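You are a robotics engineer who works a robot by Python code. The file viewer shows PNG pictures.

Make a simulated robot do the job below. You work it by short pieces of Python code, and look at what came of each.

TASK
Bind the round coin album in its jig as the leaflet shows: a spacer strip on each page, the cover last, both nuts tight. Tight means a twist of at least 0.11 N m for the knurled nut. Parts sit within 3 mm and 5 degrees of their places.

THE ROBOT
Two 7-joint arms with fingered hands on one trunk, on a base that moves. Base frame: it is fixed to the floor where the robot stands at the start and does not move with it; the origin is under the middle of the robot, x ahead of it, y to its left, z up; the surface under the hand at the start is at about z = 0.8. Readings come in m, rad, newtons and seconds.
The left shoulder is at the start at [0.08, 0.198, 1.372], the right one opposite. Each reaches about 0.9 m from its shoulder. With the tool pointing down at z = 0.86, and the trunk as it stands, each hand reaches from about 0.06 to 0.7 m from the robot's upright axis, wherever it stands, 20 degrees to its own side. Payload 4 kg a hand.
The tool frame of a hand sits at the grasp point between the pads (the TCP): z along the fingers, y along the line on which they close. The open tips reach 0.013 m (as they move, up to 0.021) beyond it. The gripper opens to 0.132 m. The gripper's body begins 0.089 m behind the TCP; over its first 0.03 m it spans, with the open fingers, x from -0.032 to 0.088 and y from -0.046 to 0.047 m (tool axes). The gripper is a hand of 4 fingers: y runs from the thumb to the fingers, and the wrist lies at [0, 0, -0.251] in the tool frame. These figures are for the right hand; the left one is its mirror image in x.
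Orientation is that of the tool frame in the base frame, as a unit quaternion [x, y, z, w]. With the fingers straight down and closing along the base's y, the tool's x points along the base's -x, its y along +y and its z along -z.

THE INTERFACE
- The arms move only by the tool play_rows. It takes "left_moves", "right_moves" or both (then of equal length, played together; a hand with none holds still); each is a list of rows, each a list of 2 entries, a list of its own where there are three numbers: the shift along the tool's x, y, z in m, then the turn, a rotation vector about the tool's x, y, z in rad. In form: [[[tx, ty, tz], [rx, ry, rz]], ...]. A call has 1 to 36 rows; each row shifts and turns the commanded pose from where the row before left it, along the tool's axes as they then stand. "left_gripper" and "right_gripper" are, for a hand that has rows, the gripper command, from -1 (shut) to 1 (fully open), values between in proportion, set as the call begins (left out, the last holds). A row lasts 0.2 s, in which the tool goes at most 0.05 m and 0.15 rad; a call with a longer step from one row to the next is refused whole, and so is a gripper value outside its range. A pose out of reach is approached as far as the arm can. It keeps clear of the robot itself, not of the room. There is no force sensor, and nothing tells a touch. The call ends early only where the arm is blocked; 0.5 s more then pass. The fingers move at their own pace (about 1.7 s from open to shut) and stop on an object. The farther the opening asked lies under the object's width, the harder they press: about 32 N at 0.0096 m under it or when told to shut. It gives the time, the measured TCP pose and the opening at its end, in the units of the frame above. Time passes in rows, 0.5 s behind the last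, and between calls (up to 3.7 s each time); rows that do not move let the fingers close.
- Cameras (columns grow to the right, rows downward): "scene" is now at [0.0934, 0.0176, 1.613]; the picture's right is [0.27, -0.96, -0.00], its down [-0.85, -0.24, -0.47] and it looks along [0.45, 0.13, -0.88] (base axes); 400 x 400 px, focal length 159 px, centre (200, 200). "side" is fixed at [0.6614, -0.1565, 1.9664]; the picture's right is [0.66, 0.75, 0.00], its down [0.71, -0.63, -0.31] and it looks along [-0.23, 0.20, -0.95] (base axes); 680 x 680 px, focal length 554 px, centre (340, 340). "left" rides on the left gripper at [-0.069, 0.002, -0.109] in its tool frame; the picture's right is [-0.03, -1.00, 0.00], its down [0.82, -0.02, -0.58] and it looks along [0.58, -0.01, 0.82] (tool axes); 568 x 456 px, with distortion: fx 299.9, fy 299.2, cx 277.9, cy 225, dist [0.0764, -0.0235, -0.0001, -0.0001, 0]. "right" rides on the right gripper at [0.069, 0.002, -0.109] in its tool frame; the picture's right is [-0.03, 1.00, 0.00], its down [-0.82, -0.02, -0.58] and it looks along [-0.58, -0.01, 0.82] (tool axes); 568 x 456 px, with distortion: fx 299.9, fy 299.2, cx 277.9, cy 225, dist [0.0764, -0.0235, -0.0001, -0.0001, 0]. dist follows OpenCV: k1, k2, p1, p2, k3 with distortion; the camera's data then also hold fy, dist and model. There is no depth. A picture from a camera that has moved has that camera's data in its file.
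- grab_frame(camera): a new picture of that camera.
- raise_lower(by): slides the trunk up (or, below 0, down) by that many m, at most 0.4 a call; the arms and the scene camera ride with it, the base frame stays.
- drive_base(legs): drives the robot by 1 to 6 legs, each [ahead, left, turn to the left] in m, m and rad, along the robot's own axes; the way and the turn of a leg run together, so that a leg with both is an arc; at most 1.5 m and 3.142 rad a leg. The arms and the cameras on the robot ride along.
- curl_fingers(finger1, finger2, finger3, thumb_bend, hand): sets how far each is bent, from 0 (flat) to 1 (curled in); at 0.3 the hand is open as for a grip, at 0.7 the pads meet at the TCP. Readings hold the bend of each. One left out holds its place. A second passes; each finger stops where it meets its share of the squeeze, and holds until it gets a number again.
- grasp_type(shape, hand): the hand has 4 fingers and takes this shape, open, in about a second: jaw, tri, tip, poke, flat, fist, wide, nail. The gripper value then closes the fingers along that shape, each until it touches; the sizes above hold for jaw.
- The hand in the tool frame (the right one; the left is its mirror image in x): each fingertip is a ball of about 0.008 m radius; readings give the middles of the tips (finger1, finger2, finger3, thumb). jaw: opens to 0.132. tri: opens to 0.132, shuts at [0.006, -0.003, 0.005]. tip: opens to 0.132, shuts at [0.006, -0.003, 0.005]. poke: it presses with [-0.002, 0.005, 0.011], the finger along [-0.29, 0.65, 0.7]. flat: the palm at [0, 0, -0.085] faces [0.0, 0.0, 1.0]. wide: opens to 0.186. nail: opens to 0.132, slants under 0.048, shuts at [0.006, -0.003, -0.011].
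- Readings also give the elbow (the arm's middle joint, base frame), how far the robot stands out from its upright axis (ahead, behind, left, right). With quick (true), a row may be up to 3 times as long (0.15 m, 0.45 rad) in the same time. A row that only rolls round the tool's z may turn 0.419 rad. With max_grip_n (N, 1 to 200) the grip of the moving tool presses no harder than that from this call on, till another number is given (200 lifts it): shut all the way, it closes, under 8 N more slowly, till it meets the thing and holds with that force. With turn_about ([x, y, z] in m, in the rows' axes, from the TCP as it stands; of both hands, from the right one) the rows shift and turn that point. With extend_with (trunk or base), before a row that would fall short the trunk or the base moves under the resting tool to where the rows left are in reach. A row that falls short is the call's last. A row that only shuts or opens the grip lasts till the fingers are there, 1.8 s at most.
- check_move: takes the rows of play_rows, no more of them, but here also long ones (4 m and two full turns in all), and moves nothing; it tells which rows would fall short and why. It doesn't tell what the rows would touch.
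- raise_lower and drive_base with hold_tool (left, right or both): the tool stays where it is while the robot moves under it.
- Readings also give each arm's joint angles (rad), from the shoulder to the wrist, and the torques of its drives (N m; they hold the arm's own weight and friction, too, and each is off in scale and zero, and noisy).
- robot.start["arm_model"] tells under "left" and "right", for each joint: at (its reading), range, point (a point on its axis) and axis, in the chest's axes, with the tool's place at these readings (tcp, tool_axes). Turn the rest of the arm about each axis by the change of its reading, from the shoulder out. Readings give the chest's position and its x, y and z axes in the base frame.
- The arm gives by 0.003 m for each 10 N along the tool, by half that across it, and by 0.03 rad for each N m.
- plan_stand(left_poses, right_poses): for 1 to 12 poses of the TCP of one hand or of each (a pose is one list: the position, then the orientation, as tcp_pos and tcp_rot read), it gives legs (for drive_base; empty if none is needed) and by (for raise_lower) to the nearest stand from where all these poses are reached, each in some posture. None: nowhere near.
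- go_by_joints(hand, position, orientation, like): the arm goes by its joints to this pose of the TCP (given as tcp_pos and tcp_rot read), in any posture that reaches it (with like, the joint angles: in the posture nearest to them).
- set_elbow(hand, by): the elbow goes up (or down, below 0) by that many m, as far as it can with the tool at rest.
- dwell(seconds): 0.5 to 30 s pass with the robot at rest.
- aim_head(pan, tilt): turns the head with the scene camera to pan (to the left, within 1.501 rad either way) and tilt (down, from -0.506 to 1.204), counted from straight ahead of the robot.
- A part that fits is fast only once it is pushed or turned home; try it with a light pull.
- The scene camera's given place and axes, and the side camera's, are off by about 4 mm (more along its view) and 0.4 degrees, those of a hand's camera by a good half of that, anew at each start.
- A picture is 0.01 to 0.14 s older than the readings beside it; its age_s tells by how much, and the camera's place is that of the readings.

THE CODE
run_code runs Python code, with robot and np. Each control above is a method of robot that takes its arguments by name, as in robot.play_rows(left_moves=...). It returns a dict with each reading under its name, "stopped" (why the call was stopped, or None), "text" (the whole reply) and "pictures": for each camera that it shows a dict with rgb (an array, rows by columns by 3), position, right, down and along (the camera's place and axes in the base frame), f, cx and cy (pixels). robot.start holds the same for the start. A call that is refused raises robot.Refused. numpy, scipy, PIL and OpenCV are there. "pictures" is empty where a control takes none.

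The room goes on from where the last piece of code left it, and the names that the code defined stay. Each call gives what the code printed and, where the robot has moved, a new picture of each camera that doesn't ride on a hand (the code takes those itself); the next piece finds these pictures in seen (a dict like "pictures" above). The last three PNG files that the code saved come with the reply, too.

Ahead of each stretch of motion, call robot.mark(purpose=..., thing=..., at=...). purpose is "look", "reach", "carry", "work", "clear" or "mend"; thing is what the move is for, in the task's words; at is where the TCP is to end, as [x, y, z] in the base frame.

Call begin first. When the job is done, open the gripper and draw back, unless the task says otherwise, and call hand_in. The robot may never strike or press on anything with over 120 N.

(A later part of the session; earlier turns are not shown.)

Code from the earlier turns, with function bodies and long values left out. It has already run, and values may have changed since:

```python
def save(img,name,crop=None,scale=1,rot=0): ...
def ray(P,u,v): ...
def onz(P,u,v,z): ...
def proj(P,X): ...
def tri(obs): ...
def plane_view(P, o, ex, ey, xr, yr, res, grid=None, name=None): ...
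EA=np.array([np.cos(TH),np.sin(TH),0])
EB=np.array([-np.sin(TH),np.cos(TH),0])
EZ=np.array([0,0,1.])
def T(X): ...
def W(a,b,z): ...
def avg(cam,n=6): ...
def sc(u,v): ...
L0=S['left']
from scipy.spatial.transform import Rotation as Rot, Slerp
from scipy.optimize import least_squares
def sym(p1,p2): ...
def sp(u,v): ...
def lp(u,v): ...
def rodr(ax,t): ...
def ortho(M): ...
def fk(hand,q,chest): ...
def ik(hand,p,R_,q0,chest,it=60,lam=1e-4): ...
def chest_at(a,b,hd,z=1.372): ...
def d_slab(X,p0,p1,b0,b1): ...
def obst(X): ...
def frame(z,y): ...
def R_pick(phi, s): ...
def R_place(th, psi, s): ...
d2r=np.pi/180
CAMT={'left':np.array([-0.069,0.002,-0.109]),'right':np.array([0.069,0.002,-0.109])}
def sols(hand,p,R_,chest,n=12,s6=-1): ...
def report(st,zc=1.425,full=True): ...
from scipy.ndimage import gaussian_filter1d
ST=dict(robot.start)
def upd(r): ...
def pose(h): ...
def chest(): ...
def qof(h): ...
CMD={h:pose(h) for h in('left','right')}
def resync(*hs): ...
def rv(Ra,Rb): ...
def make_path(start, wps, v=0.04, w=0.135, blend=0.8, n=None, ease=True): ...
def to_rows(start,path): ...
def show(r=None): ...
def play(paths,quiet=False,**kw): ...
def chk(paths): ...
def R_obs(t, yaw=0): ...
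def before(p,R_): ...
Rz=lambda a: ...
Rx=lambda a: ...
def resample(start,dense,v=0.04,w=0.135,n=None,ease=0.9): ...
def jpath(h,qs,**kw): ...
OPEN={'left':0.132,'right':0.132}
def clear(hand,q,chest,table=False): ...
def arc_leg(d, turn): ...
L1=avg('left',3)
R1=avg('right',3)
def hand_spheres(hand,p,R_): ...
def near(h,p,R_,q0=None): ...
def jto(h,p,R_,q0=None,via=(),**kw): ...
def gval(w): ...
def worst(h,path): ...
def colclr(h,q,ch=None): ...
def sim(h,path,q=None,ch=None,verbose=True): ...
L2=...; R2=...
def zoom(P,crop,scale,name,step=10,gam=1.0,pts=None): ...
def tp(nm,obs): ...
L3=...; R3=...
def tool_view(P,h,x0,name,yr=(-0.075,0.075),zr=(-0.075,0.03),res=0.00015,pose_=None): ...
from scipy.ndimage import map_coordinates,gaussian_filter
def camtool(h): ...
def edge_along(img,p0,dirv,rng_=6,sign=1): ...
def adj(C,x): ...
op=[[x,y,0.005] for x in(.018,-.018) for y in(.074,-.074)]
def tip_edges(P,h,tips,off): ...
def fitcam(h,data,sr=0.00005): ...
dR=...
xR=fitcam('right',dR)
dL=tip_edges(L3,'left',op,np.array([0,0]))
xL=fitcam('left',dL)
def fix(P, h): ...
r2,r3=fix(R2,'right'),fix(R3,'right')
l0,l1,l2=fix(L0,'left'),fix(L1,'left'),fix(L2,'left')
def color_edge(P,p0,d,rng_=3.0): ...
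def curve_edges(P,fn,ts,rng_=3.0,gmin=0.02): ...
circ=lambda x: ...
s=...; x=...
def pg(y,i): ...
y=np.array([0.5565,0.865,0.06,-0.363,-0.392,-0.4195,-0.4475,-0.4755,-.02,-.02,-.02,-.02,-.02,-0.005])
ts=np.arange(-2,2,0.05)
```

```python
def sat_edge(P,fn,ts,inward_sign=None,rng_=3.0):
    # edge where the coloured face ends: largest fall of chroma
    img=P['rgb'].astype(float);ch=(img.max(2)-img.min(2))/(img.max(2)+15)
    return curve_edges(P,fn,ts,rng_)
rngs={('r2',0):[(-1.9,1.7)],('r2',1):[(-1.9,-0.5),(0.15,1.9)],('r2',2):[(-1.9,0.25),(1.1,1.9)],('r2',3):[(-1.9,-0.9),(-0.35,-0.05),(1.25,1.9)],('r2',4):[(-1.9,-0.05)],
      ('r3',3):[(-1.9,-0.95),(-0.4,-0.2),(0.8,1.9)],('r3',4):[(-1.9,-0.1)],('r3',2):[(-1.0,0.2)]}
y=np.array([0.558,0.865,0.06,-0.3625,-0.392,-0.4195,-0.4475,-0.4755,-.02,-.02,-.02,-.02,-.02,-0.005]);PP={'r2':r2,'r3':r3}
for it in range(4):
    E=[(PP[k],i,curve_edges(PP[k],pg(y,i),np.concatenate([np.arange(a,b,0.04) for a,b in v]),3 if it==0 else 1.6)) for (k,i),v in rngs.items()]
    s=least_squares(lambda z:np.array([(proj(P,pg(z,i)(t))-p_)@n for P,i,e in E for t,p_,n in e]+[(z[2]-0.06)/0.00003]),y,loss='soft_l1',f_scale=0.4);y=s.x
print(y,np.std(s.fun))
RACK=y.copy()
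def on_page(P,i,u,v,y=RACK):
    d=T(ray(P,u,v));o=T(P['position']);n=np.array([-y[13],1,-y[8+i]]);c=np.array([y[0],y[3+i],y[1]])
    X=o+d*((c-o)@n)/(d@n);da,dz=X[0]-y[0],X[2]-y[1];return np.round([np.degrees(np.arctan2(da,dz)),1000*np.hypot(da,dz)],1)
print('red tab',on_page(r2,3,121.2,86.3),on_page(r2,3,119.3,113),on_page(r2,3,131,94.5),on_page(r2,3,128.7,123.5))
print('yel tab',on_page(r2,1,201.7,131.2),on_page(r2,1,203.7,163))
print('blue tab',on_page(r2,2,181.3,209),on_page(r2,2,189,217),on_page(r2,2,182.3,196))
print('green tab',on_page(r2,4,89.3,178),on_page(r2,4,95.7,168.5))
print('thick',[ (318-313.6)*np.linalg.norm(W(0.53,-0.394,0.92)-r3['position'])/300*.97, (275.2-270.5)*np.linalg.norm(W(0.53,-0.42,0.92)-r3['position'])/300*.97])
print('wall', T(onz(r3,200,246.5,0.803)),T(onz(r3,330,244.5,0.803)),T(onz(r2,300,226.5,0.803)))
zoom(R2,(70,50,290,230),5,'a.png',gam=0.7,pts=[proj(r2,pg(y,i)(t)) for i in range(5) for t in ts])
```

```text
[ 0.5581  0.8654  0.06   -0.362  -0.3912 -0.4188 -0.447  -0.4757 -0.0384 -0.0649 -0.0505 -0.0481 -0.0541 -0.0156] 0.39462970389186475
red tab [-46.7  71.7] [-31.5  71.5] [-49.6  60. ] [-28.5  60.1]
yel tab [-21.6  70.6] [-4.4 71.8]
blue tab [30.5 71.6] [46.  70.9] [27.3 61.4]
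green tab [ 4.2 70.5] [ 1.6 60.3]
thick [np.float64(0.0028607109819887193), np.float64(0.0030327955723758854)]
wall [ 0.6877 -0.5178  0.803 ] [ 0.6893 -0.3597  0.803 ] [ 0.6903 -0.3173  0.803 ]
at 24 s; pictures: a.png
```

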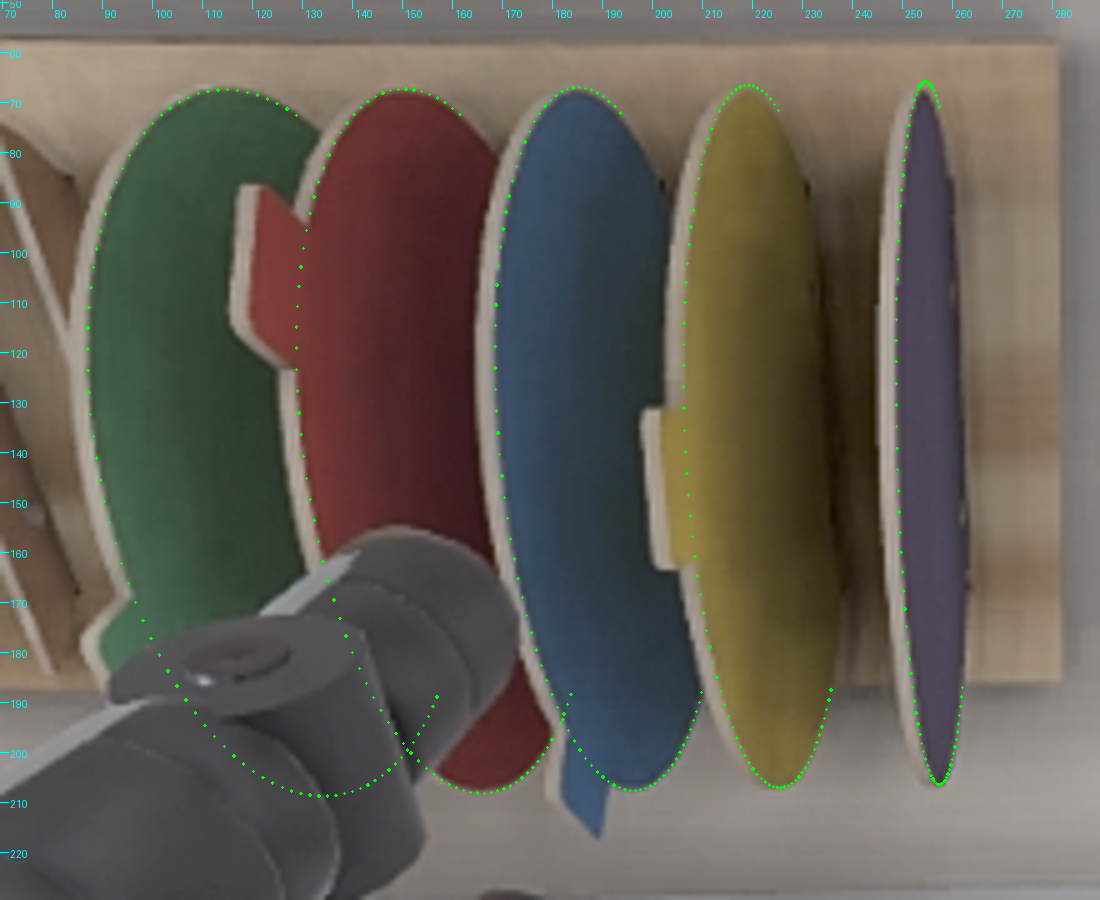

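```python
CR=adj(camtool('right'),xR);CR2=dict(CR);CR2['position']=CR['position']+[0.036,0,0]
print(tri([(CR,353.3,168),(CR2,341.3,247.5)]))
print(tri([(CR,194.5,177.5),(CR2,199.3,250)]))
def onx(C,u,v,x): d=ray(C,u,v);return C['position']+d*(x-C['position'][0])/d[0]
for x_ in(0.026,0.027,0.028): print(x_,onx(CR,353.3,168,x_),onx(CR,426,214,x_),onx(CR,148,311,x_-0.036),'joint outer',onx(CR,376,172,x_),onx(CR,463,224,x_))
print('open80',tri([(CR,435.5,171),(CR2,409.5,253)]))
```

```text
(array([ 0.0282,  0.0302, -0.0127]), [array([-0.98, -0.09]), array([0.8 , 0.13])])
(array([ 0.0221, -0.0302, -0.0046]), [array([-6.01,  0.08]), array([ 5.06, -0.42])])
0.026 [ 0.026   0.0317 -0.0081] [ 0.026   0.0451 -0.0395] [-0.01   -0.0413 -0.0415] joint outer [ 0.026   0.0388 -0.012 ] [ 0.026   0.0524 -0.0446]
0.027 [ 0.027   0.0312 -0.0102] [ 0.027   0.0443 -0.041 ] [-0.009  -0.0407 -0.0424] joint outer [ 0.027   0.0381 -0.0141] [ 0.027   0.0514 -0.046 ]
0.028 [ 0.028   0.0306 -0.0124] [ 0.028   0.0434 -0.0425] [-0.008  -0.0402 -0.0432] joint outer [ 0.028   0.0374 -0.0161] [ 0.028   0.0504 -0.0474]
open80 (array([ 0.0279,  0.0566, -0.0165]), [array([-0.53, -0.09]), array([0.43, 0.12])])
at 24 s; pictures: none, as the robot has not moved
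```

```python
TAB={1:-13,2:39,3:-39,4:13,0:None};TP=0.0028
def page_sd(i,da,dz):
    # in-plane signed distance (negative inside)
    d=np.hypot(da,dz)-0.06
    if TAB[i] is not None:
        t=TAB[i]*d2r;u=da*np.sin(t)+dz*np.cos(t);v=da*np.cos(t)-dz*np.sin(t)
        q1=np.abs(u-0.05)-0.021;q2=np.abs(v)-0.0105
        d=np.minimum(d,np.hypot(np.maximum(q1,0),np.maximum(q2,0))+np.minimum(np.maximum(q1,q2),0))
    return d
def page_dist(i,X,y=None):
    y=RACK if y is None else y;X=T(X);da=X[:,0]-y[0];dz=X[:,2]-y[1];db=X[:,1]-(y[3+i]+y[8+i]*dz+y[13]*da-TP/2)
    return np.hypot(np.maximum(page_sd(i,da,dz),0),np.maximum(np.abs(db)-TP/2,0))
def finger_pts(w):
    y0=w/2+0.008;k=(y0-0.0094)/(0.0149-0.0094)
    J=[np.array([y0,0.005,0.008]),np.array([0.0255+0.0045*k,-0.012-0.0007*k,0.008]),np.array([0.0405+0.002*k,-0.0405-0.002*k,0.0095]),np.array([0.033,-0.09,0.012])]
    out=[]
    for a,b in zip(J[:-1],J[1:]):
        for t in np.linspace(0,1,8): out.append(a+(b-a)*t)
    out=np.array(out);Pn=[];rr=[]
    for x in(-.018,.018):
        for s_ in(-1,1): Pn.append(np.c_[np.full(len(out),x),s_*out[:,0],out[:,1]]);rr.append(out[:,2])
    return np.vstack(Pn),np.concatenate(rr)
def page_grasp(i,phi,off,depth,db=0,y=None):
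    # phi>0: hand toward the wall; off: sideways along the pinch line; depth: pinch line from page centre
    y=RACK if y is None else y
    n=W(-y[13],1,-y[8+i]);n/=np.linalg.norm(n);up=EZ-n*(n@EZ);up/=np.linalg.norm(up);fa=np.cross(n,up)
    rad=np.cos(phi)*up+np.sin(phi)*fa;tan=np.cos(phi)*fa-np.sin(phi)*up
    c=W(y[0],y[3+i]-TP/2,y[1]);pin=c+rad*depth+tan*off+n*db
    Rg=frame(-rad,n);ins=[]
    for x in(-.018,.018):
        v=rad*depth+tan*(off+x);ins.append(-float(page_sd(i,v@fa,v@up)))
    return pin-Rg[:,2]*0.005,Rg,ins
Pn,rr=finger_pts(0.009)
for phi in(8,12,15):
  for off in(-0.003,0,0.003,0.006):
    for depth in(0.051,0.053):
        p,Rg,ins=page_grasp(2,phi*d2r,off,depth,0.002);X=p+Pn@Rg.T
        C,rad=hand_spheres('right',p,Rg)
        print(phi,off,depth,'inside',np.round(np.array(ins)*1000,1),'red %.1f yel %.1f'%(1000*(page_dist(3,X)-rr).min(),1000*(page_dist(1,X)-rr).min()),'wall %.3f'%(0.695-T(np.array(C))[:,0]-rad).min())
```

```text
8 -0.003 0.051 inside [4.8 6.8] red -1.6 yel -8.0 wall 0.050
8 -0.003 0.053 inside [3.  4.9] red -0.3 yel -8.0 wall 0.050
8 0 0.051 inside [5.9 5.9] red -1.1 yel -8.0 wall 0.047
8 0 0.053 inside [4. 4.] red 0.3 yel -8.0 wall 0.047
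8 0.003 0.051 inside [6.8 4.8] red -1.6 yel -8.0 wall 0.044
8 0.003 0.053 inside [4.9 3. ] red -0.2 yel -8.0 wall 0.044
8 0.006 0.051 inside [7.6 4.8] red -2.0 yel -6.4 wall 0.041
8 0.006 0.053 inside [5.7 3.8] red -0.7 yel -5.6 wall 0.041
12 -0.003 0.051 inside [4.8 6.8] red -1.6 yel -8.0 wall 0.029
12 -0.003 0.053 inside [3.  4.9] red -0.3 yel -8.0 wall 0.029
12 0 0.051 inside [5.9 5.9] red -1.1 yel -7.4 wall 0.026
12 0 0.053 inside [4. 4.] red 0.3 yel -6.6 wall 0.026
12 0.003 0.051 inside [6.8 6.1] red -1.6 yel -5.1 wall 0.023
12 0.003 0.053 inside [4.9 5.1] red -0.2 yel -4.4 wall 0.023
12 0.006 0.051 inside [7.6 8.7] red -2.0 yel -4.2 wall 0.020
12 0.006 0.053 inside [5.7 7.8] red -0.7 yel -3.1 wall 0.020
15 -0.003 0.051 inside [4.8 6.8] red -1.6 yel -6.7 wall 0.014
15 -0.003 0.053 inside [3.  4.9] red -0.3 yel -5.9 wall 0.013
15 0 0.051 inside [5.9 6.2] red -1.1 yel -4.6 wall 0.011
15 0 0.053 inside [4.  5.4] red 0.3 yel -3.8 wall 0.010
15 0.003 0.051 inside [6.8 8.9] red -1.6 yel -3.7 wall 0.008
15 0.003 0.053 inside [4.9 8.1] red -0.3 yel -2.7 wall 0.007
15 0.006 0.051 inside [7.6 9.3] red -2.0 yel -4.2 wall 0.005
15 0.006 0.053 inside [ 5.7 10.1] red -0.7 yel -3.1 wall 0.004
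at 24 s; pictures: none, as the robot has not moved
```

```python
pG,RG,ins=page_grasp(2,13*d2r,0.005,0.0525,0.002);print(ins,T(pG))
Ro=R_obs(-34*d2r,90*d2r);vw=23*d2r
cam=W(0.2873,0.2485,0.856)+0.168*(np.sin(vw)*EB+np.cos(vw)*EZ);po=cam-Ro@CAMT['left']
pathL=make_path(CMD['left'],[(po,Ro)],v=0.025,w=0.11,blend=1.0)
pathR=make_path(CMD['right'],[(pG-RG[:,2]*0.028,RG)],v=0.008,w=0.03,blend=1.0)
ql,wl,_=sim('left',pathL);qr,wr,_=sim('right',pathR);print(clear('left',ql,chest(),True))
r=chk({'left':pathL,'right':pathR})
if min(wl,wr)>0.015 and r['text'].startswith('every row'):
    robot.mark(purpose='reach',thing='blue page',at=[float(x) for x in pG])
    r=play({'left':pathL,'right':pathR},right_gripper=gval(0.0085));OPEN['right']=0.0085
    L4=avg('left',4);R4=avg('right',3);l4=fix(L4,'left');r4=fix(R4,'right')
    save(L4['rgb'],'a.png',None,2);zoom(R4,(150,30,400,290),4,'b.png',gam=0.7,pts=[proj(r4,pg(RACK,i)(t)) for i in range(5) for t in ts])
```

```text
[0.0059144196666061424, 0.008157777858454287] [ 0.5759 -0.4213  0.9203]
left rows 14 worst (0.074, 'wallL', 31, 13) col 0.029 0 ikerr 0.0001 q [0.6  0.08 0.32 1.18 2.47 2.65 1.32]
right rows 11 worst (0.007, 'wall', 31, 10) col 0.138 0 ikerr 0.0001 q [ 0.55  0.97  0.15  0.23  0.6  -1.92 -1.28]
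(0.052, 'table', 16)
every row is in reach
left fingertips at the last pose, as now bent (base frame): [[0.112, 0.449, 0.888], [0.094, 0.473, 0.868], [-0.025, 0.384, 0.868], [-0.007, 0.36, 0.888]]
right fingertips at the last pose, as now bent (base frame): [[0.696, 0.013, 0.947], [0.725, 0.033, 0.939], [0.741, 0.011, 0.938], [0.714, -0.011, 0.946]]
at 24 s; pictures: scene, side
```

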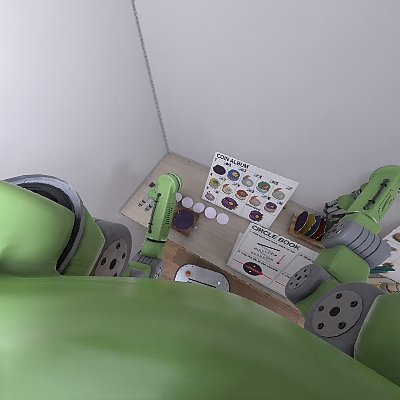

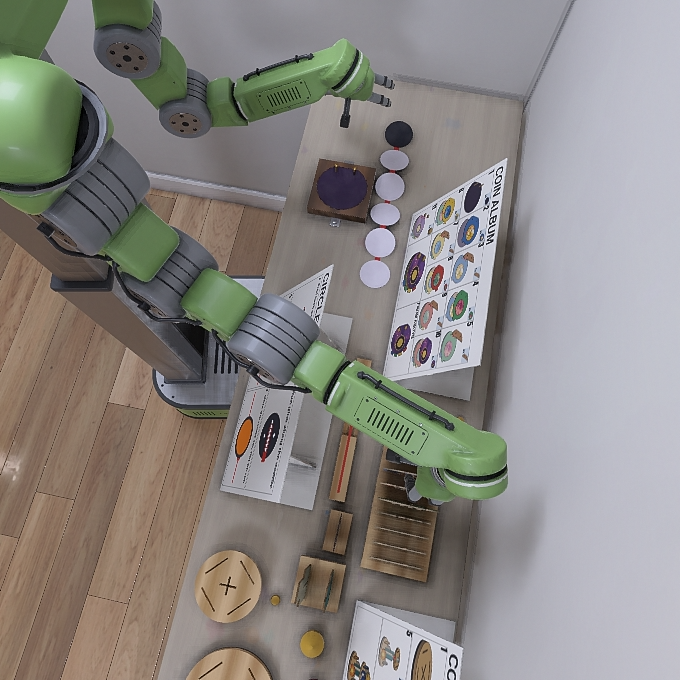

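```python
sd=avg('side',2);f=fk('right',qof('right'),chest());wr_=f[2][5]
zoom(sd,(400,400,540,520),8,'a.png',pts=[proj(sd,wr_)]+[proj(sd,wr_+0.05*(np.cos(t)*sd['right']+np.sin(t)*sd['down'])) for t in np.arange(0,6.3,0.1)]+[proj(sd,W(0.695,b_,z_)) for b_ in np.arange(-0.55,-0.3,0.01) for z_ in(0.803,wr_[2])])
print(T(wr_))
# room corner line from side and scene cameras
def plane_of(P,uv1,uv2): n=np.cross(ray(P,*uv1),ray(P,*uv2));return n/np.linalg.norm(n),P['position']
sc_=seen['scene']
n1,o1=plane_of(sd,(526,100),(572,2));n2,o2=plane_of(sc_,(167,150),(133,2))
for z in(0.85,1.2): print(T(np.linalg.solve(np.array([n1,n2,[0,0,1]]),[n1@o1,n2@o2,z])))
print(T(onz(fix(L3,'left'),383,147.5,0.803)))
```

```text
[ 0.5903 -0.425   1.2496]
[0.7028 0.5894 0.85  ]
[0.7087 0.5886 1.2   ]
[0.1568 0.5673 0.803 ]
at 24 s; pictures: a.png
```

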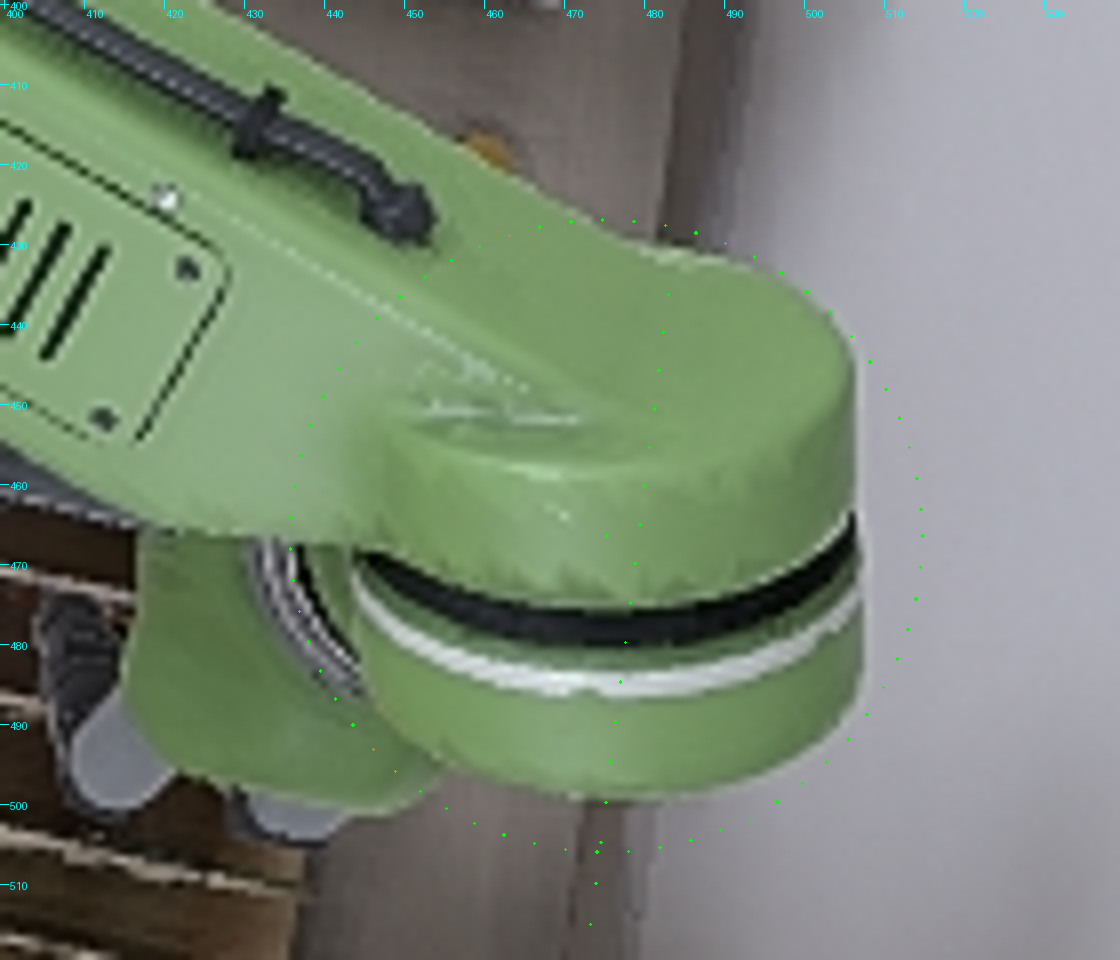

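```python
def obst(X):
    return dict(circ=d_slab(X,(0.190,0.806),(0.339,1.075),-0.515,-0.101),alb=d_slab(X,(0.466,0.808),(0.618,1.075),-0.238,0.185),
      car=d_slab(X,(0.494,0.808),(0.645,1.075),-1.08,-0.657),wall=0.702-X[:,0],wallL=0.58-X[:,1],table=np.hypot(np.maximum(X[:,2]-0.804,0),np.maximum(0.157-X[:,0],0)))
pG,RG,ins=page_grasp(2,12*d2r,0.0055,0.0525,0.002);print(ins,T(pG))
upP=W(0,RACK[10],1);upP/=np.linalg.norm(upP)
pathR=make_path(CMD['right'],[(pG+upP*0.028,RG)],v=0.008,w=0.03,blend=1.0)
qr,wr,_=sim('right',pathR)
if wr>0.015:
    robot.mark(purpose='reach',thing='blue page',at=[float(x) for x in pG])
    r=play({'left':pathL,'right':pathR},right_gripper=gval(0.0085));OPEN['right']=0.0085
    L4=avg('left',4);R4=avg('right',3);l4=fix(L4,'left');r4=fix(R4,'right')
    save(L4['rgb'],'a.png',None,2);zoom(R4,(150,30,400,290),4,'b.png',gam=0.7,pts=[proj(r4,pg(RACK,i)(t)) for i in range(5) for t in ts])
```

```text
[0.0060324171376927305, 0.007604152082100449] [ 0.5755 -0.4213  0.9205]
right rows 10 worst (0.025, 'wall', 31, 8) col 0.137 0 ikerr 0.0001 q [ 0.55  0.81  0.36  0.24  0.63 -1.97 -1.26]
left tab [0.2844 0.3109 0.8832] err mm [-0.9  0.5  1.5] mrad [-3.  1.  2.] w 0.1323 q [0.6  0.06 0.35 1.18 2.46 2.67 1.31] clr (0.079, 'wallL', 31)
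right tab [ 0.5773 -0.4241  0.948 ] err mm [ 1.8 -1.4 -0.5] mrad [ 2. -2. -5.] w 0.008 q [ 0.56  0.79  0.36  0.27  0.64 -2.   -1.25] clr (0.024, 'wall', 31)
t 26.7 chest [-0.0392 -0.0596  1.4283]
at 27 s; pictures: scene, side, a.png, b.png
```

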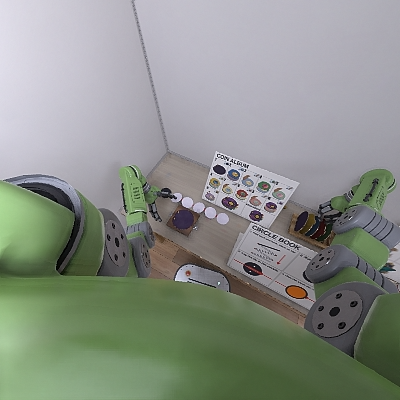

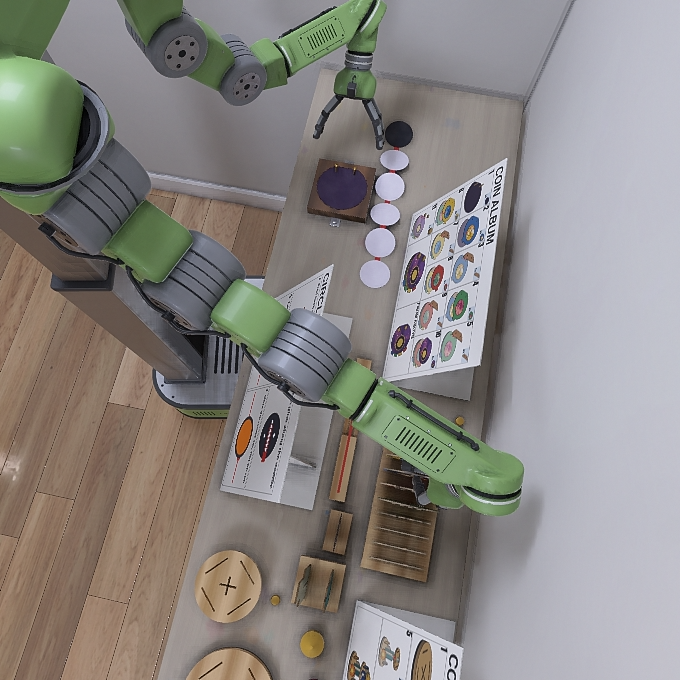

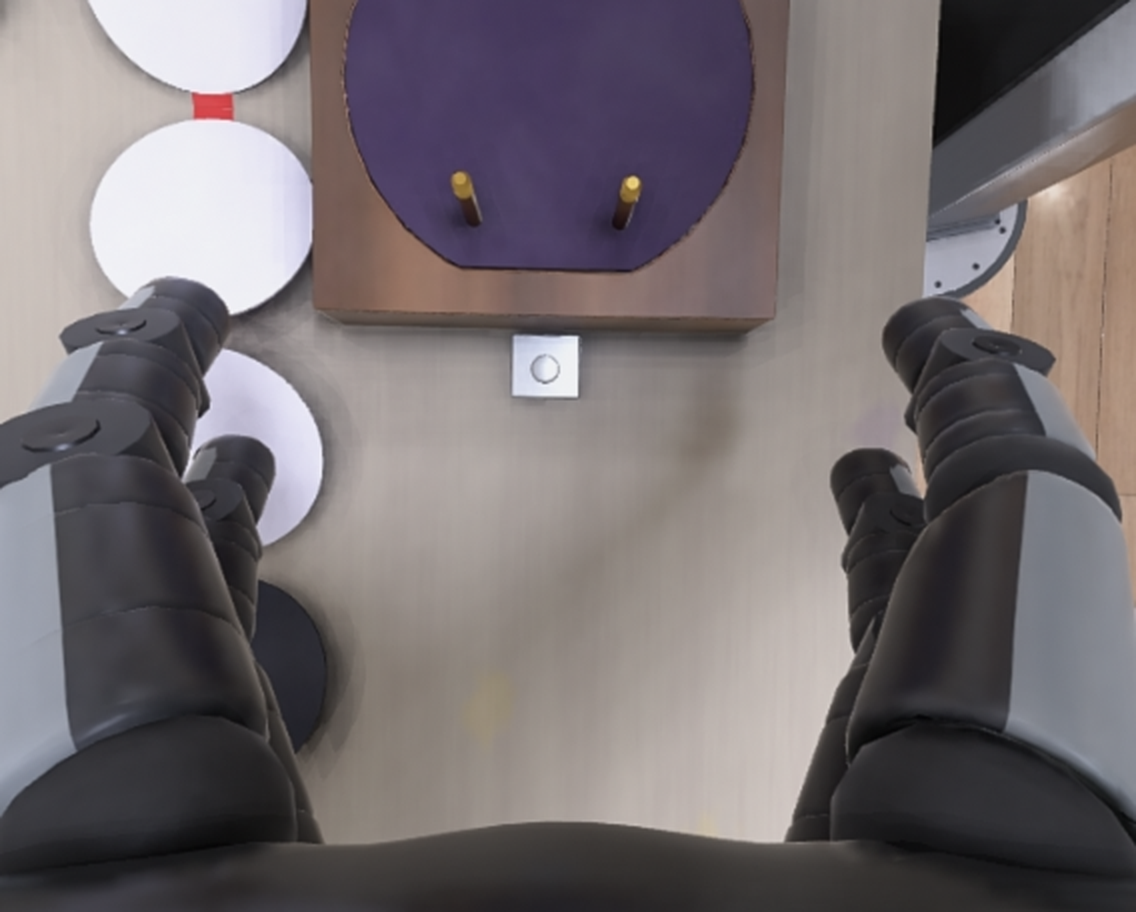

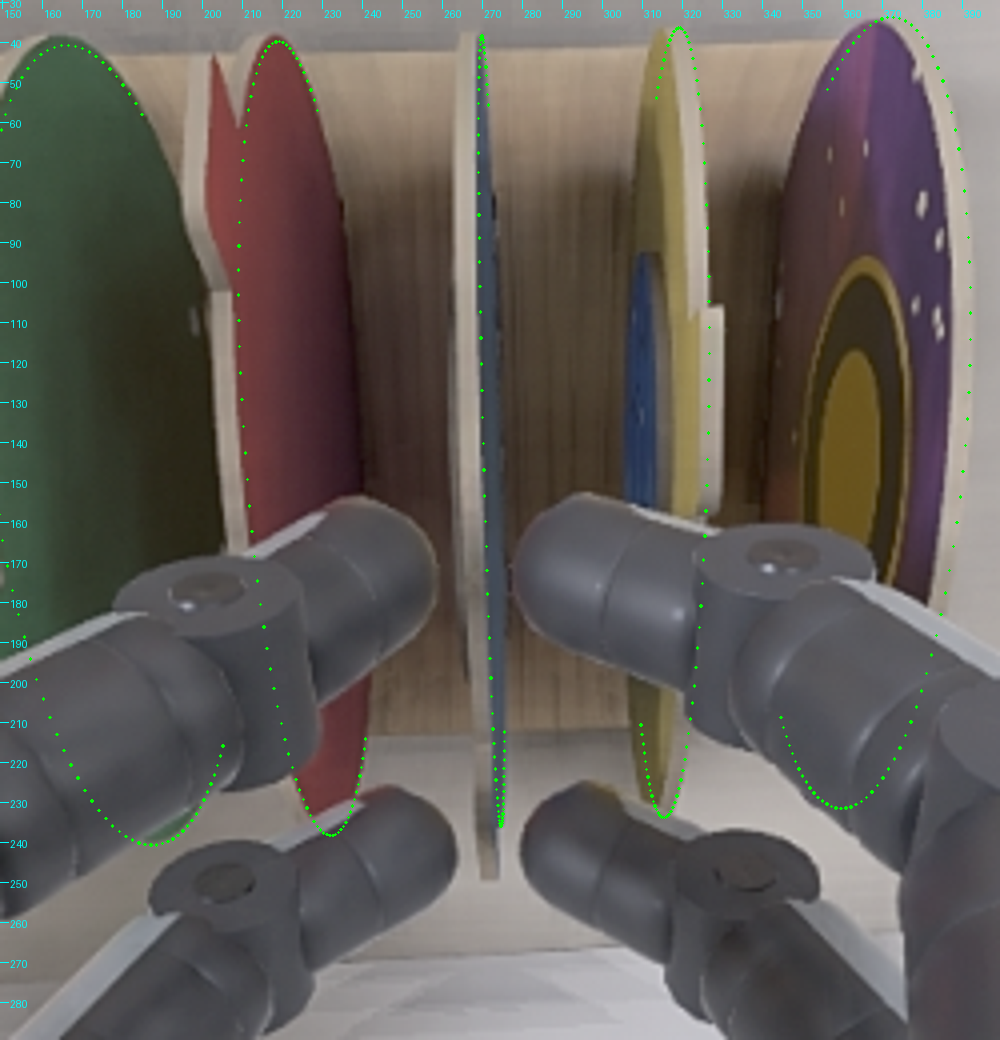

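```python
for h,P in(('right',r4),('left',l4)):
    print(h,'cam-derived minus cmd',1000*T(P['toolp']-CMD[h][0]),1000*rv(CMD[h][1],P['toolR']),'reading',1000*T(pose(h)[0]-CMD[h][0]))
Rt,pt=r4['toolR'],r4['toolp']
for t in(-0.1,0.2,0.5): print('blue +b face rim in tool',Rt.T@(pg(RACK,2)(t)-pt))
zoom(L4,(205,70,340,145),10,'a.png',gam=0.7)
```

```text
right cam-derived minus cmd [ 0.0959 -1.1103  0.1891] [ 1.5882 -2.2419 -4.6257] reading [ 1.8381 -1.3929 -0.4982]
left cam-derived minus cmd [-1.7655  0.1904  1.5139] [-2.2629  2.8951  0.9793] reading [-0.86    0.5256  1.5046]
blue +b face rim in tool [0.0181 0.0006 0.028 ]
blue +b face rim in tool [0.0004 0.0005 0.0252]
blue +b face rim in tool [-0.0174  0.0005  0.0277]
at 27 s; pictures: a.png
```

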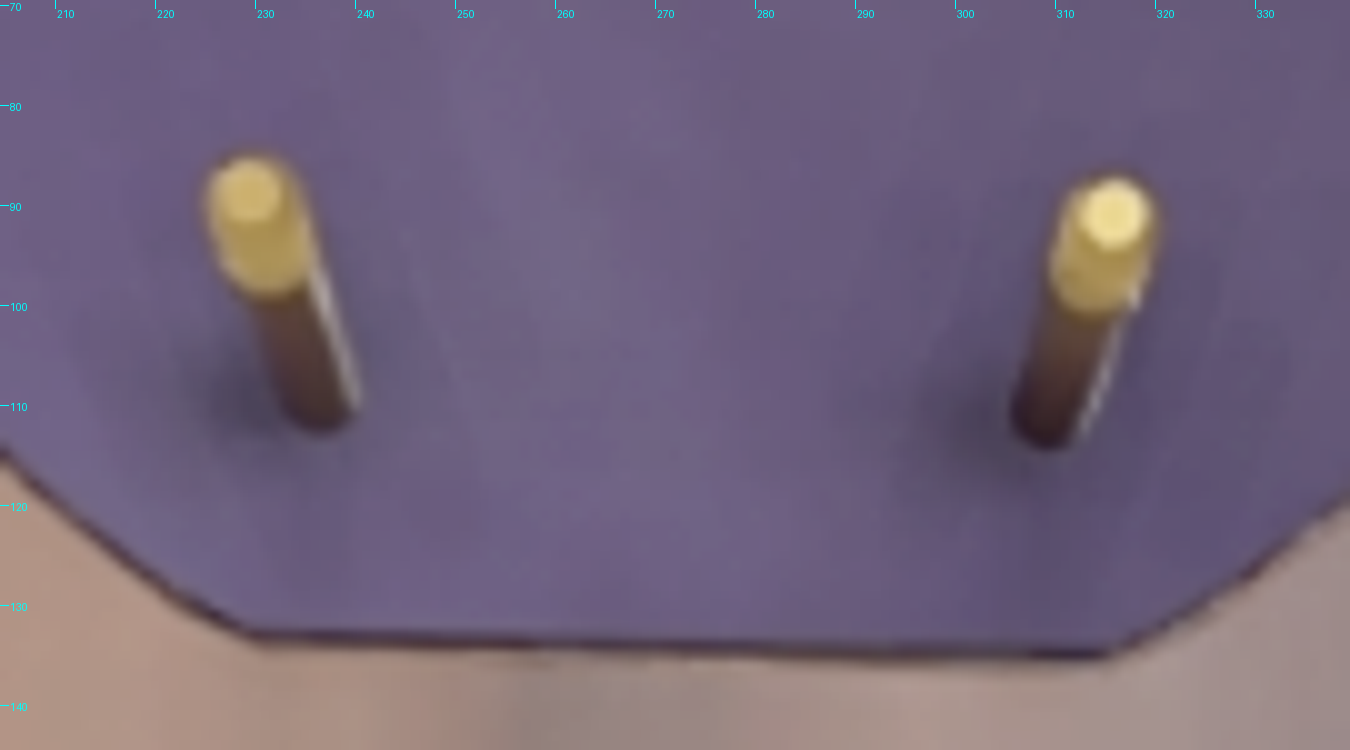

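```python
PF=tp('tipF',[(l2,255.5,147),(l4,229.5,88.6)]);PN=tp('tipN',[(l2,311.3,139.2),(l4,316,90.7)])
BF=tp('baseF',[(l2,257.4,129.7),(l4,236.2,108.8)]);BN=tp('baseN',[(l2,308.8,121.9),(l4,309.6,110.4)])
print(np.linalg.norm(PF-PN),np.linalg.norm(BF-BN))
def grip(h,w=None,n=1,**kw):
    g=-1.0 if w is None else gval(w)
    r=upd(robot.play_rows(**{h+'_moves':[[[0,0,0],[0,0,0]]]*n,h+'_gripper':g},**kw))
    print(h,'width',ST[h+'_grip_width'],'tips',ST[h+'_fingertips'],'stopped',r['stopped']);return r
pathR=make_path(CMD['right'],[(pG+EB*0.0008,RG)],v=0.007,blend=0.7)
r=play({'right':pathR})
R5=avg('right',2);r5=fix(R5,'right')
if not r['stopped']: grip('right');OPEN['right']=0.003
R6=avg('right',2);r6=fix(R6,'right')
zoom(R5,(150,0,400,300),4,'a.png',gam=0.7,pts=[proj(r5,pg(RACK,i)(t)) for i in range(5) for t in ts])
zoom(R6,(150,0,400,300),4,'b.png',gam=0.7,pts=[proj(r6,pg(RACK,i)(t)) for i in range(5) for t in ts])
```

```text
tipF [0.3092 0.249  0.8558] [(0.17, -0.03), (-0.27, -0.03)]
tipN [0.2654 0.249  0.8561] [(0.2, -0.0), (-0.3, -0.02)]
baseF [0.3093 0.2487 0.8271] [(-0.1, 0.02), (0.14, 0.01)]
baseN [0.2653 0.2485 0.8273] [(0.18, -0.01), (-0.25, -0.02)]
0.04377791681774821 0.04402230837339372
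left tab [0.2844 0.3109 0.8832] err mm [-0.9  0.5  1.5] mrad [-1.  4.  3.] w 0.1323 q [0.6  0.06 0.35 1.18 2.46 2.67 1.31] clr (0.079, 'wallL', 31)
right tab [ 0.5787 -0.4196  0.921 ] err mm [3.2 0.9 0.5] mrad [ 1. -2. -7.] w 0.008 q [ 0.55  0.9   0.16  0.27  0.58 -1.88 -1.31] clr (0.024, 'wall', 31)
t 28.4 chest [-0.0391 -0.0596  1.4283]
right width 0.0003 tips [[0.0182, 0.0076, 0.0039], [-0.0188, 0.0059, 0.0047], [-0.0186, -0.0058, 0.0042], [0.0177, -0.0063, 0.0044]] stopped None
at 29 s; pictures: scene, side, a.png, b.png
```

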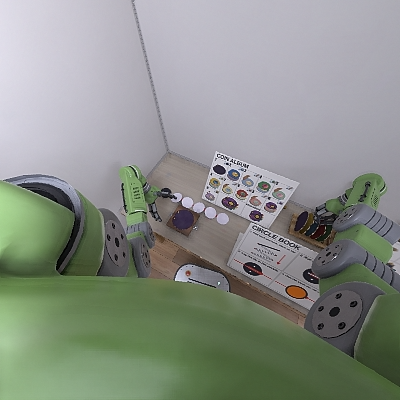

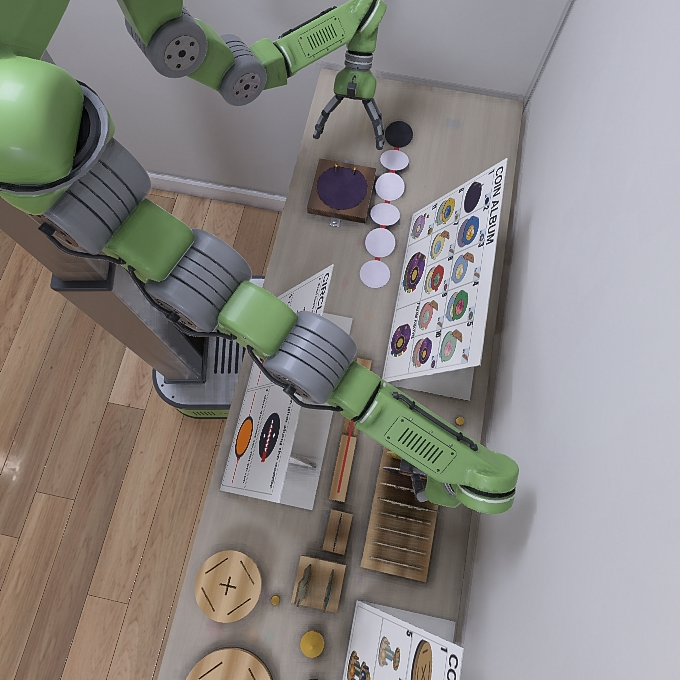

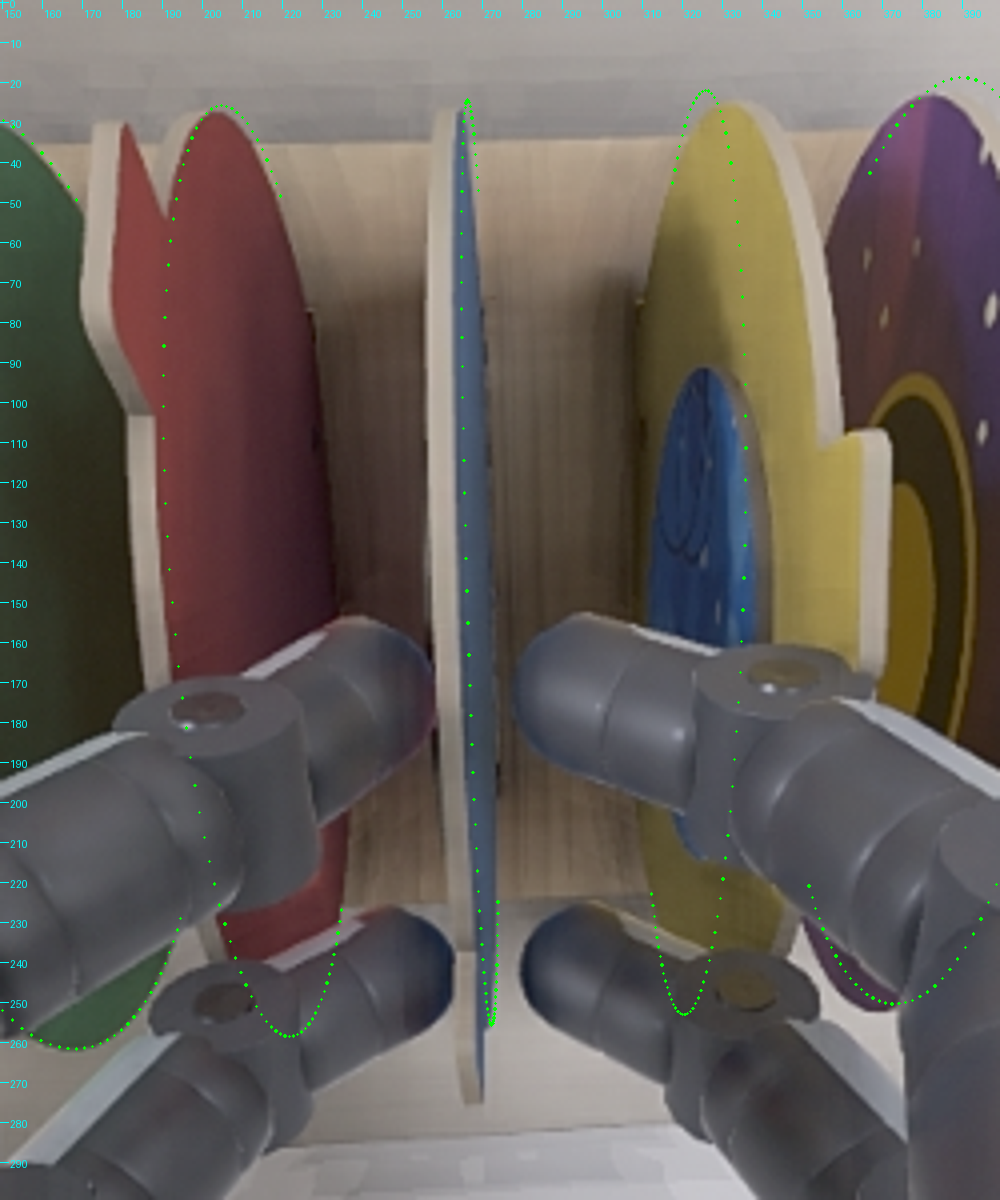

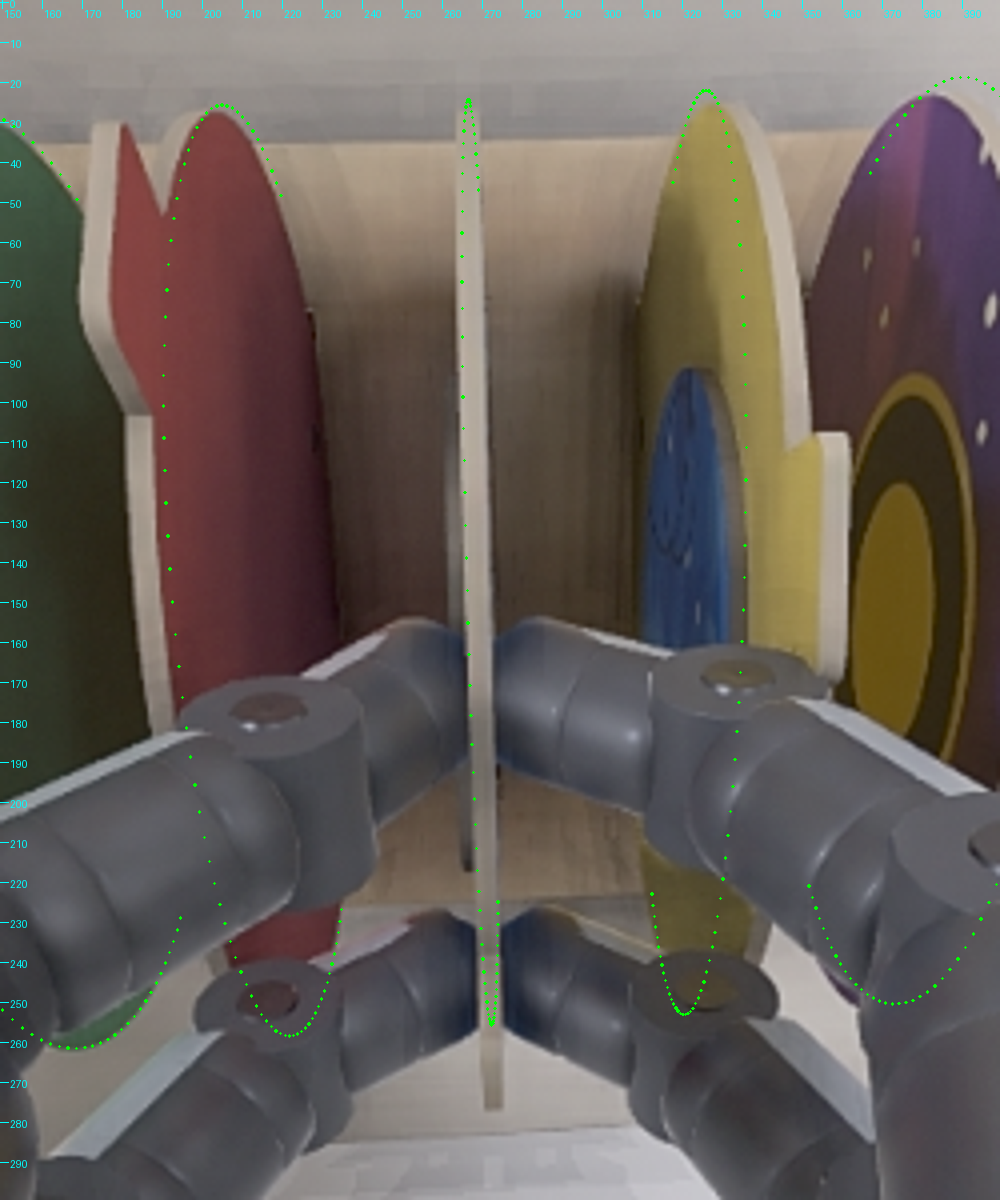

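```python
POSTM=(PF+PN)/2;POSTM[:2]=(PF+PN+BF+BN)[:2]/4;UA=(PF+BF-PN-BN);UA[2]=0;UA/=np.linalg.norm(UA);UB=np.cross(EZ,UA);ZJ=0.8272;ZTIP=0.856;POSTM[2]=ZTIP
print(T(POSTM),T(UA))
def inhand_from_rack(i,P,y=None):
    y=RACK if y is None else y
    n=W(-y[13],1,-y[8+i]);n/=np.linalg.norm(n);up=EZ-n*(n@EZ);up/=np.linalg.norm(up)
    c=P['toolR'].T@(W(y[0],y[3+i]-TP/2,y[1])-P['toolp']);c[1]=0
    ey=P['toolR'].T@(-up);ey[1]=0;ey/=np.linalg.norm(ey);ez=np.array([0,-1.,0])
    Rp=np.column_stack([np.cross(ey,ez),ey,ez]);return c+ey*0.040,Rp   # origin: midway between the holes
def tool_for(H,mid,th,yaw=0,roll=0):
    Rw=Rot.from_rotvec(EZ*yaw).as_matrix()@np.column_stack([UA,UB,EZ])@Rot.from_euler('x',-th).as_matrix()@Rot.from_euler('y',roll).as_matrix()
    Rt=Rw@H[1].T;return mid-Rt@H[0],Rt
H=inhand_from_rack(2,r6);print(H)
def part_pts(kind):
    if kind=='page': return np.array([[0.06*np.sin(t),-0.04+0.06*np.cos(t),0] for t in np.arange(0,6.28,0.4)])
    return np.array([[-.054,-.015,0],[.054,-.015,0],[-.024,.015,0],[.024,.015,0],[0,0,0]])
def swing(Ra,z):
    z=np.array(z)/np.linalg.norm(z);ax=np.cross(Ra[:,2],z);s=np.linalg.norm(ax)
    return Ra if s<1e-9 else Rot.from_rotvec(ax/s*np.arctan2(s,Ra[:,2]@z)).as_matrix()@Ra
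def twist_wps(R0_,items,Rend,sign):
    # items: (pos, zdir, fraction of total twist, speed)
    Rs=[];R_=R0_
    for it in items: R_=swing(R_,it[1]);Rs.append(R_)
    R_=swing(R_,Rend[:,2]);tw=rv(R_,Rend)[2]
    if sign and np.sign(tw)!=sign and abs(tw)>2: tw+=sign*2*np.pi
    return [(it[0],Rk@Rz(tw*it[2]))+tuple(it[3:]) for it,Rk in zip(items,Rs)],tw
def simfull(h,path,H=None,kind='page',q=None,show_=True):
    q=qof(h) if q is None else q;ch=chest();rows=[]
    for p,R_ in path:
        q2,e=ik(h,p,R_,q,ch);c=clear(h,q2,ch);pc=9;zmin=0
        if H is not None:
            X=T(p+(H[0]+part_pts(kind)@H[1].T)@R_.T);o=obst(X);o.pop('table');pc=min(v.min() for v in o.values());zmin=X[:,2].min()
        rows.append((T(p),c,round(pc,3),round(zmin,3),colclr(h,q2,ch),e,np.abs(q2-q).max(),q2));q=q2
    if show_:
        for i,r_ in enumerate(rows):
            if i%show_==0 or i==len(rows)-1: print(i,np.round(r_[0],3),r_[1],'part',r_[2],r_[3],'col',r_[4],'e %.3f dq %.2f'%(r_[5],r_[6]),np.round(r_[7],2))
    print('rows',len(rows),'min clr',min(r_[1] for r_ in rows),'part',min(r_[2] for r_ in rows),'col',min(r_[4] for r_ in rows),'e %.4f'%max(r_[5] for r_ in rows),'dq %.2f'%max(r_[6] for r_ in rows))
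    return rows
def carry_page(H,th=26*d2r,hov=0.014):
    p0,R0_=CMD['right'];pe,Re=tool_for(H,POSTM+EZ*hov,th);a0=T(p0)
    items=[(p0+upP*0.02,R0_[:,2],0,0.012),(W(a0[0]-0.02,a0[1]-0.005,1.03),W(-0.05,0.04,-1),0,0.035),(W(0.535,a0[1]+0.02,1.095),W(0.2,0.12,-1),0.02),
           (W(0.46,-0.17,1.14),W(0.3,0.55,-0.8),0.36),(W(0.36,0.05,1.10),W(0.3,0.8,-0.55),0.70),(pe+EZ*0.05-EB*0.02,Re[:,2],1.0,0.035)]
    wps,tw=twist_wps(R0_,items,Re,+1);print('twist',tw)
    return make_path(CMD['right'],wps+[(pe,Re,0.015)],v=0.045,w=0.14,blend=0.9)
pathR=carry_page(H);rows=simfull('right',pathR,H,show_=2)
```

```text
[0.2873 0.2488 0.856 ] [1.     0.0027 0.    ]
(array([-0.001 ,  0.    ,  0.0963]), array([[ 0.9786, -0.2057,  0.    ],
       [ 0.    ,  0.    , -1.    ],
       [ 0.2057,  0.9786,  0.    ]]))
twist 3.399438045413186
0 [ 0.575 -0.421  0.923] (0.024, 'wall', 31) part 0.086 0.808 col 0.198 e 0.000 dq 0.03 [ 0.55  0.88  0.19  0.27  0.59 -1.89 -1.3 ]
2 [ 0.573 -0.422  0.946] (0.031, 'wall', 31) part 0.087 0.831 col 0.18 e 0.000 dq 0.17 [ 0.56  0.72  0.43  0.29  0.65 -2.01 -1.24]
4 [ 0.561 -0.423  1.004] (0.068, 'wall', 31) part 0.093 0.888 col 0.133 e 0.000 dq 0.23 [ 0.58  0.39  0.9   0.37  0.79 -2.21 -1.15]
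6 [ 0.543 -0.409  1.068] (0.116, 'wall', 4) part 0.102 0.951 col 0.077 e 0.000 dq 0.19 [ 0.62  0.05  1.31  0.51  0.97 -2.3  -1.04]
8 [ 0.525 -0.368  1.101] (0.134, 'circ', 5) part 0.11 0.986 col 0.038 e 0.000 dq 0.14 [ 0.62 -0.18  1.57  0.55  1.11 -2.33 -0.81]
10 [ 0.508 -0.317  1.111] (0.115, 'alb', 12) part 0.061 1.002 col 0.017 e 0.000 dq 0.22 [ 0.59 -0.31  1.64  0.65  1.29 -2.43 -0.41]
12 [ 0.491 -0.266  1.121] (0.11, 'alb', 12) part 0.049 1.017 col -0.005 e 0.000 dq 0.18 [ 0.55 -0.45  1.63  0.84  1.46 -2.49 -0.02]
14 [ 0.475 -0.215  1.131] (0.108, 'circ', 18) part 0.067 1.032 col -0.029 e 0.000 dq 0.13 [ 0.49 -0.62  1.64  1.04  1.51 -2.41  0.27]
16 [ 0.457 -0.164  1.137] (0.098, 'circ', 10) part 0.089 1.041 col -0.041 e 0.000 dq 0.11 [ 0.42 -0.8   1.63  1.22  1.47 -2.26  0.5 ]
18 [ 0.434 -0.114  1.13 ] (0.073, 'circ', 10) part 0.108 1.036 col -0.035 e 0.000 dq 0.11 [ 0.32 -0.94  1.63  1.31  1.43 -2.11  0.72]
20 [ 0.411 -0.063  1.121] (0.052, 'circ', 10) part 0.079 1.027 col -0.021 e 0.000 dq 0.10 [ 0.2  -1.06  1.6   1.39  1.36 -1.91  0.92]
22 [ 0.389 -0.013  1.111] (0.051, 'circ', 4) part 0.091 1.021 col 0.0 e 0.000 dq 0.12 [ 0.05 -1.13  1.52  1.47  1.28 -1.67  1.12]
24 [0.365 0.036 1.1  ] (0.049, 'circ', 4) part 0.134 1.016 col 0.025 e 0.000 dq 0.14 [-0.14 -1.13  1.39  1.56  1.16 -1.4   1.36]
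26 [0.342 0.069 1.072] (0.052, 'circ', 2) part 0.167 0.994 col 0.035 e 0.000 dq 0.10 [-0.28 -1.13  1.32  1.53  1.09 -1.19  1.56]
28 [0.317 0.094 1.035] (0.053, 'circ', 2) part 0.174 0.966 col 0.045 e 0.000 dq 0.09 [-0.39 -1.11  1.27  1.43  1.09 -1.    1.73]
30 [0.293 0.119 0.998] (0.057, 'circ', 1) part 0.169 0.94 col 0.055 e 0.000 dq 0.10 [-0.51 -1.06  1.21  1.31  1.13 -0.8   1.87]
32 [0.273 0.142 0.963] (0.054, 'circ', 31) part 0.166 0.912 col 0.062 e 0.000 dq 0.08 [-0.63 -0.97  1.13  1.2   1.2  -0.61  1.94]
34 [0.269 0.155 0.934] (0.046, 'circ', 31) part 0.155 0.884 col 0.063 e 0.000 dq 0.06 [-0.68 -0.86  1.04  1.12  1.26 -0.53  1.89]
36 [0.269 0.163 0.914] (0.041, 'circ', 31) part 0.146 0.864 col 0.063 e 0.000 dq 0.03 [-0.7  -0.78  0.96  1.08  1.3  -0.49  1.82]
37 [0.269 0.164 0.911] (0.04, 'circ', 31) part 0.145 0.861 col 0.063 e 0.000 dq 0.01 [-0.7  -0.77  0.95  1.08  1.31 -0.49  1.81]
rows 38 min clr (0.024, 'wall', 31) part 0.049 col -0.041 e 0.0002 dq 0.24
at 29 s; pictures: none, as the robot has not moved
```

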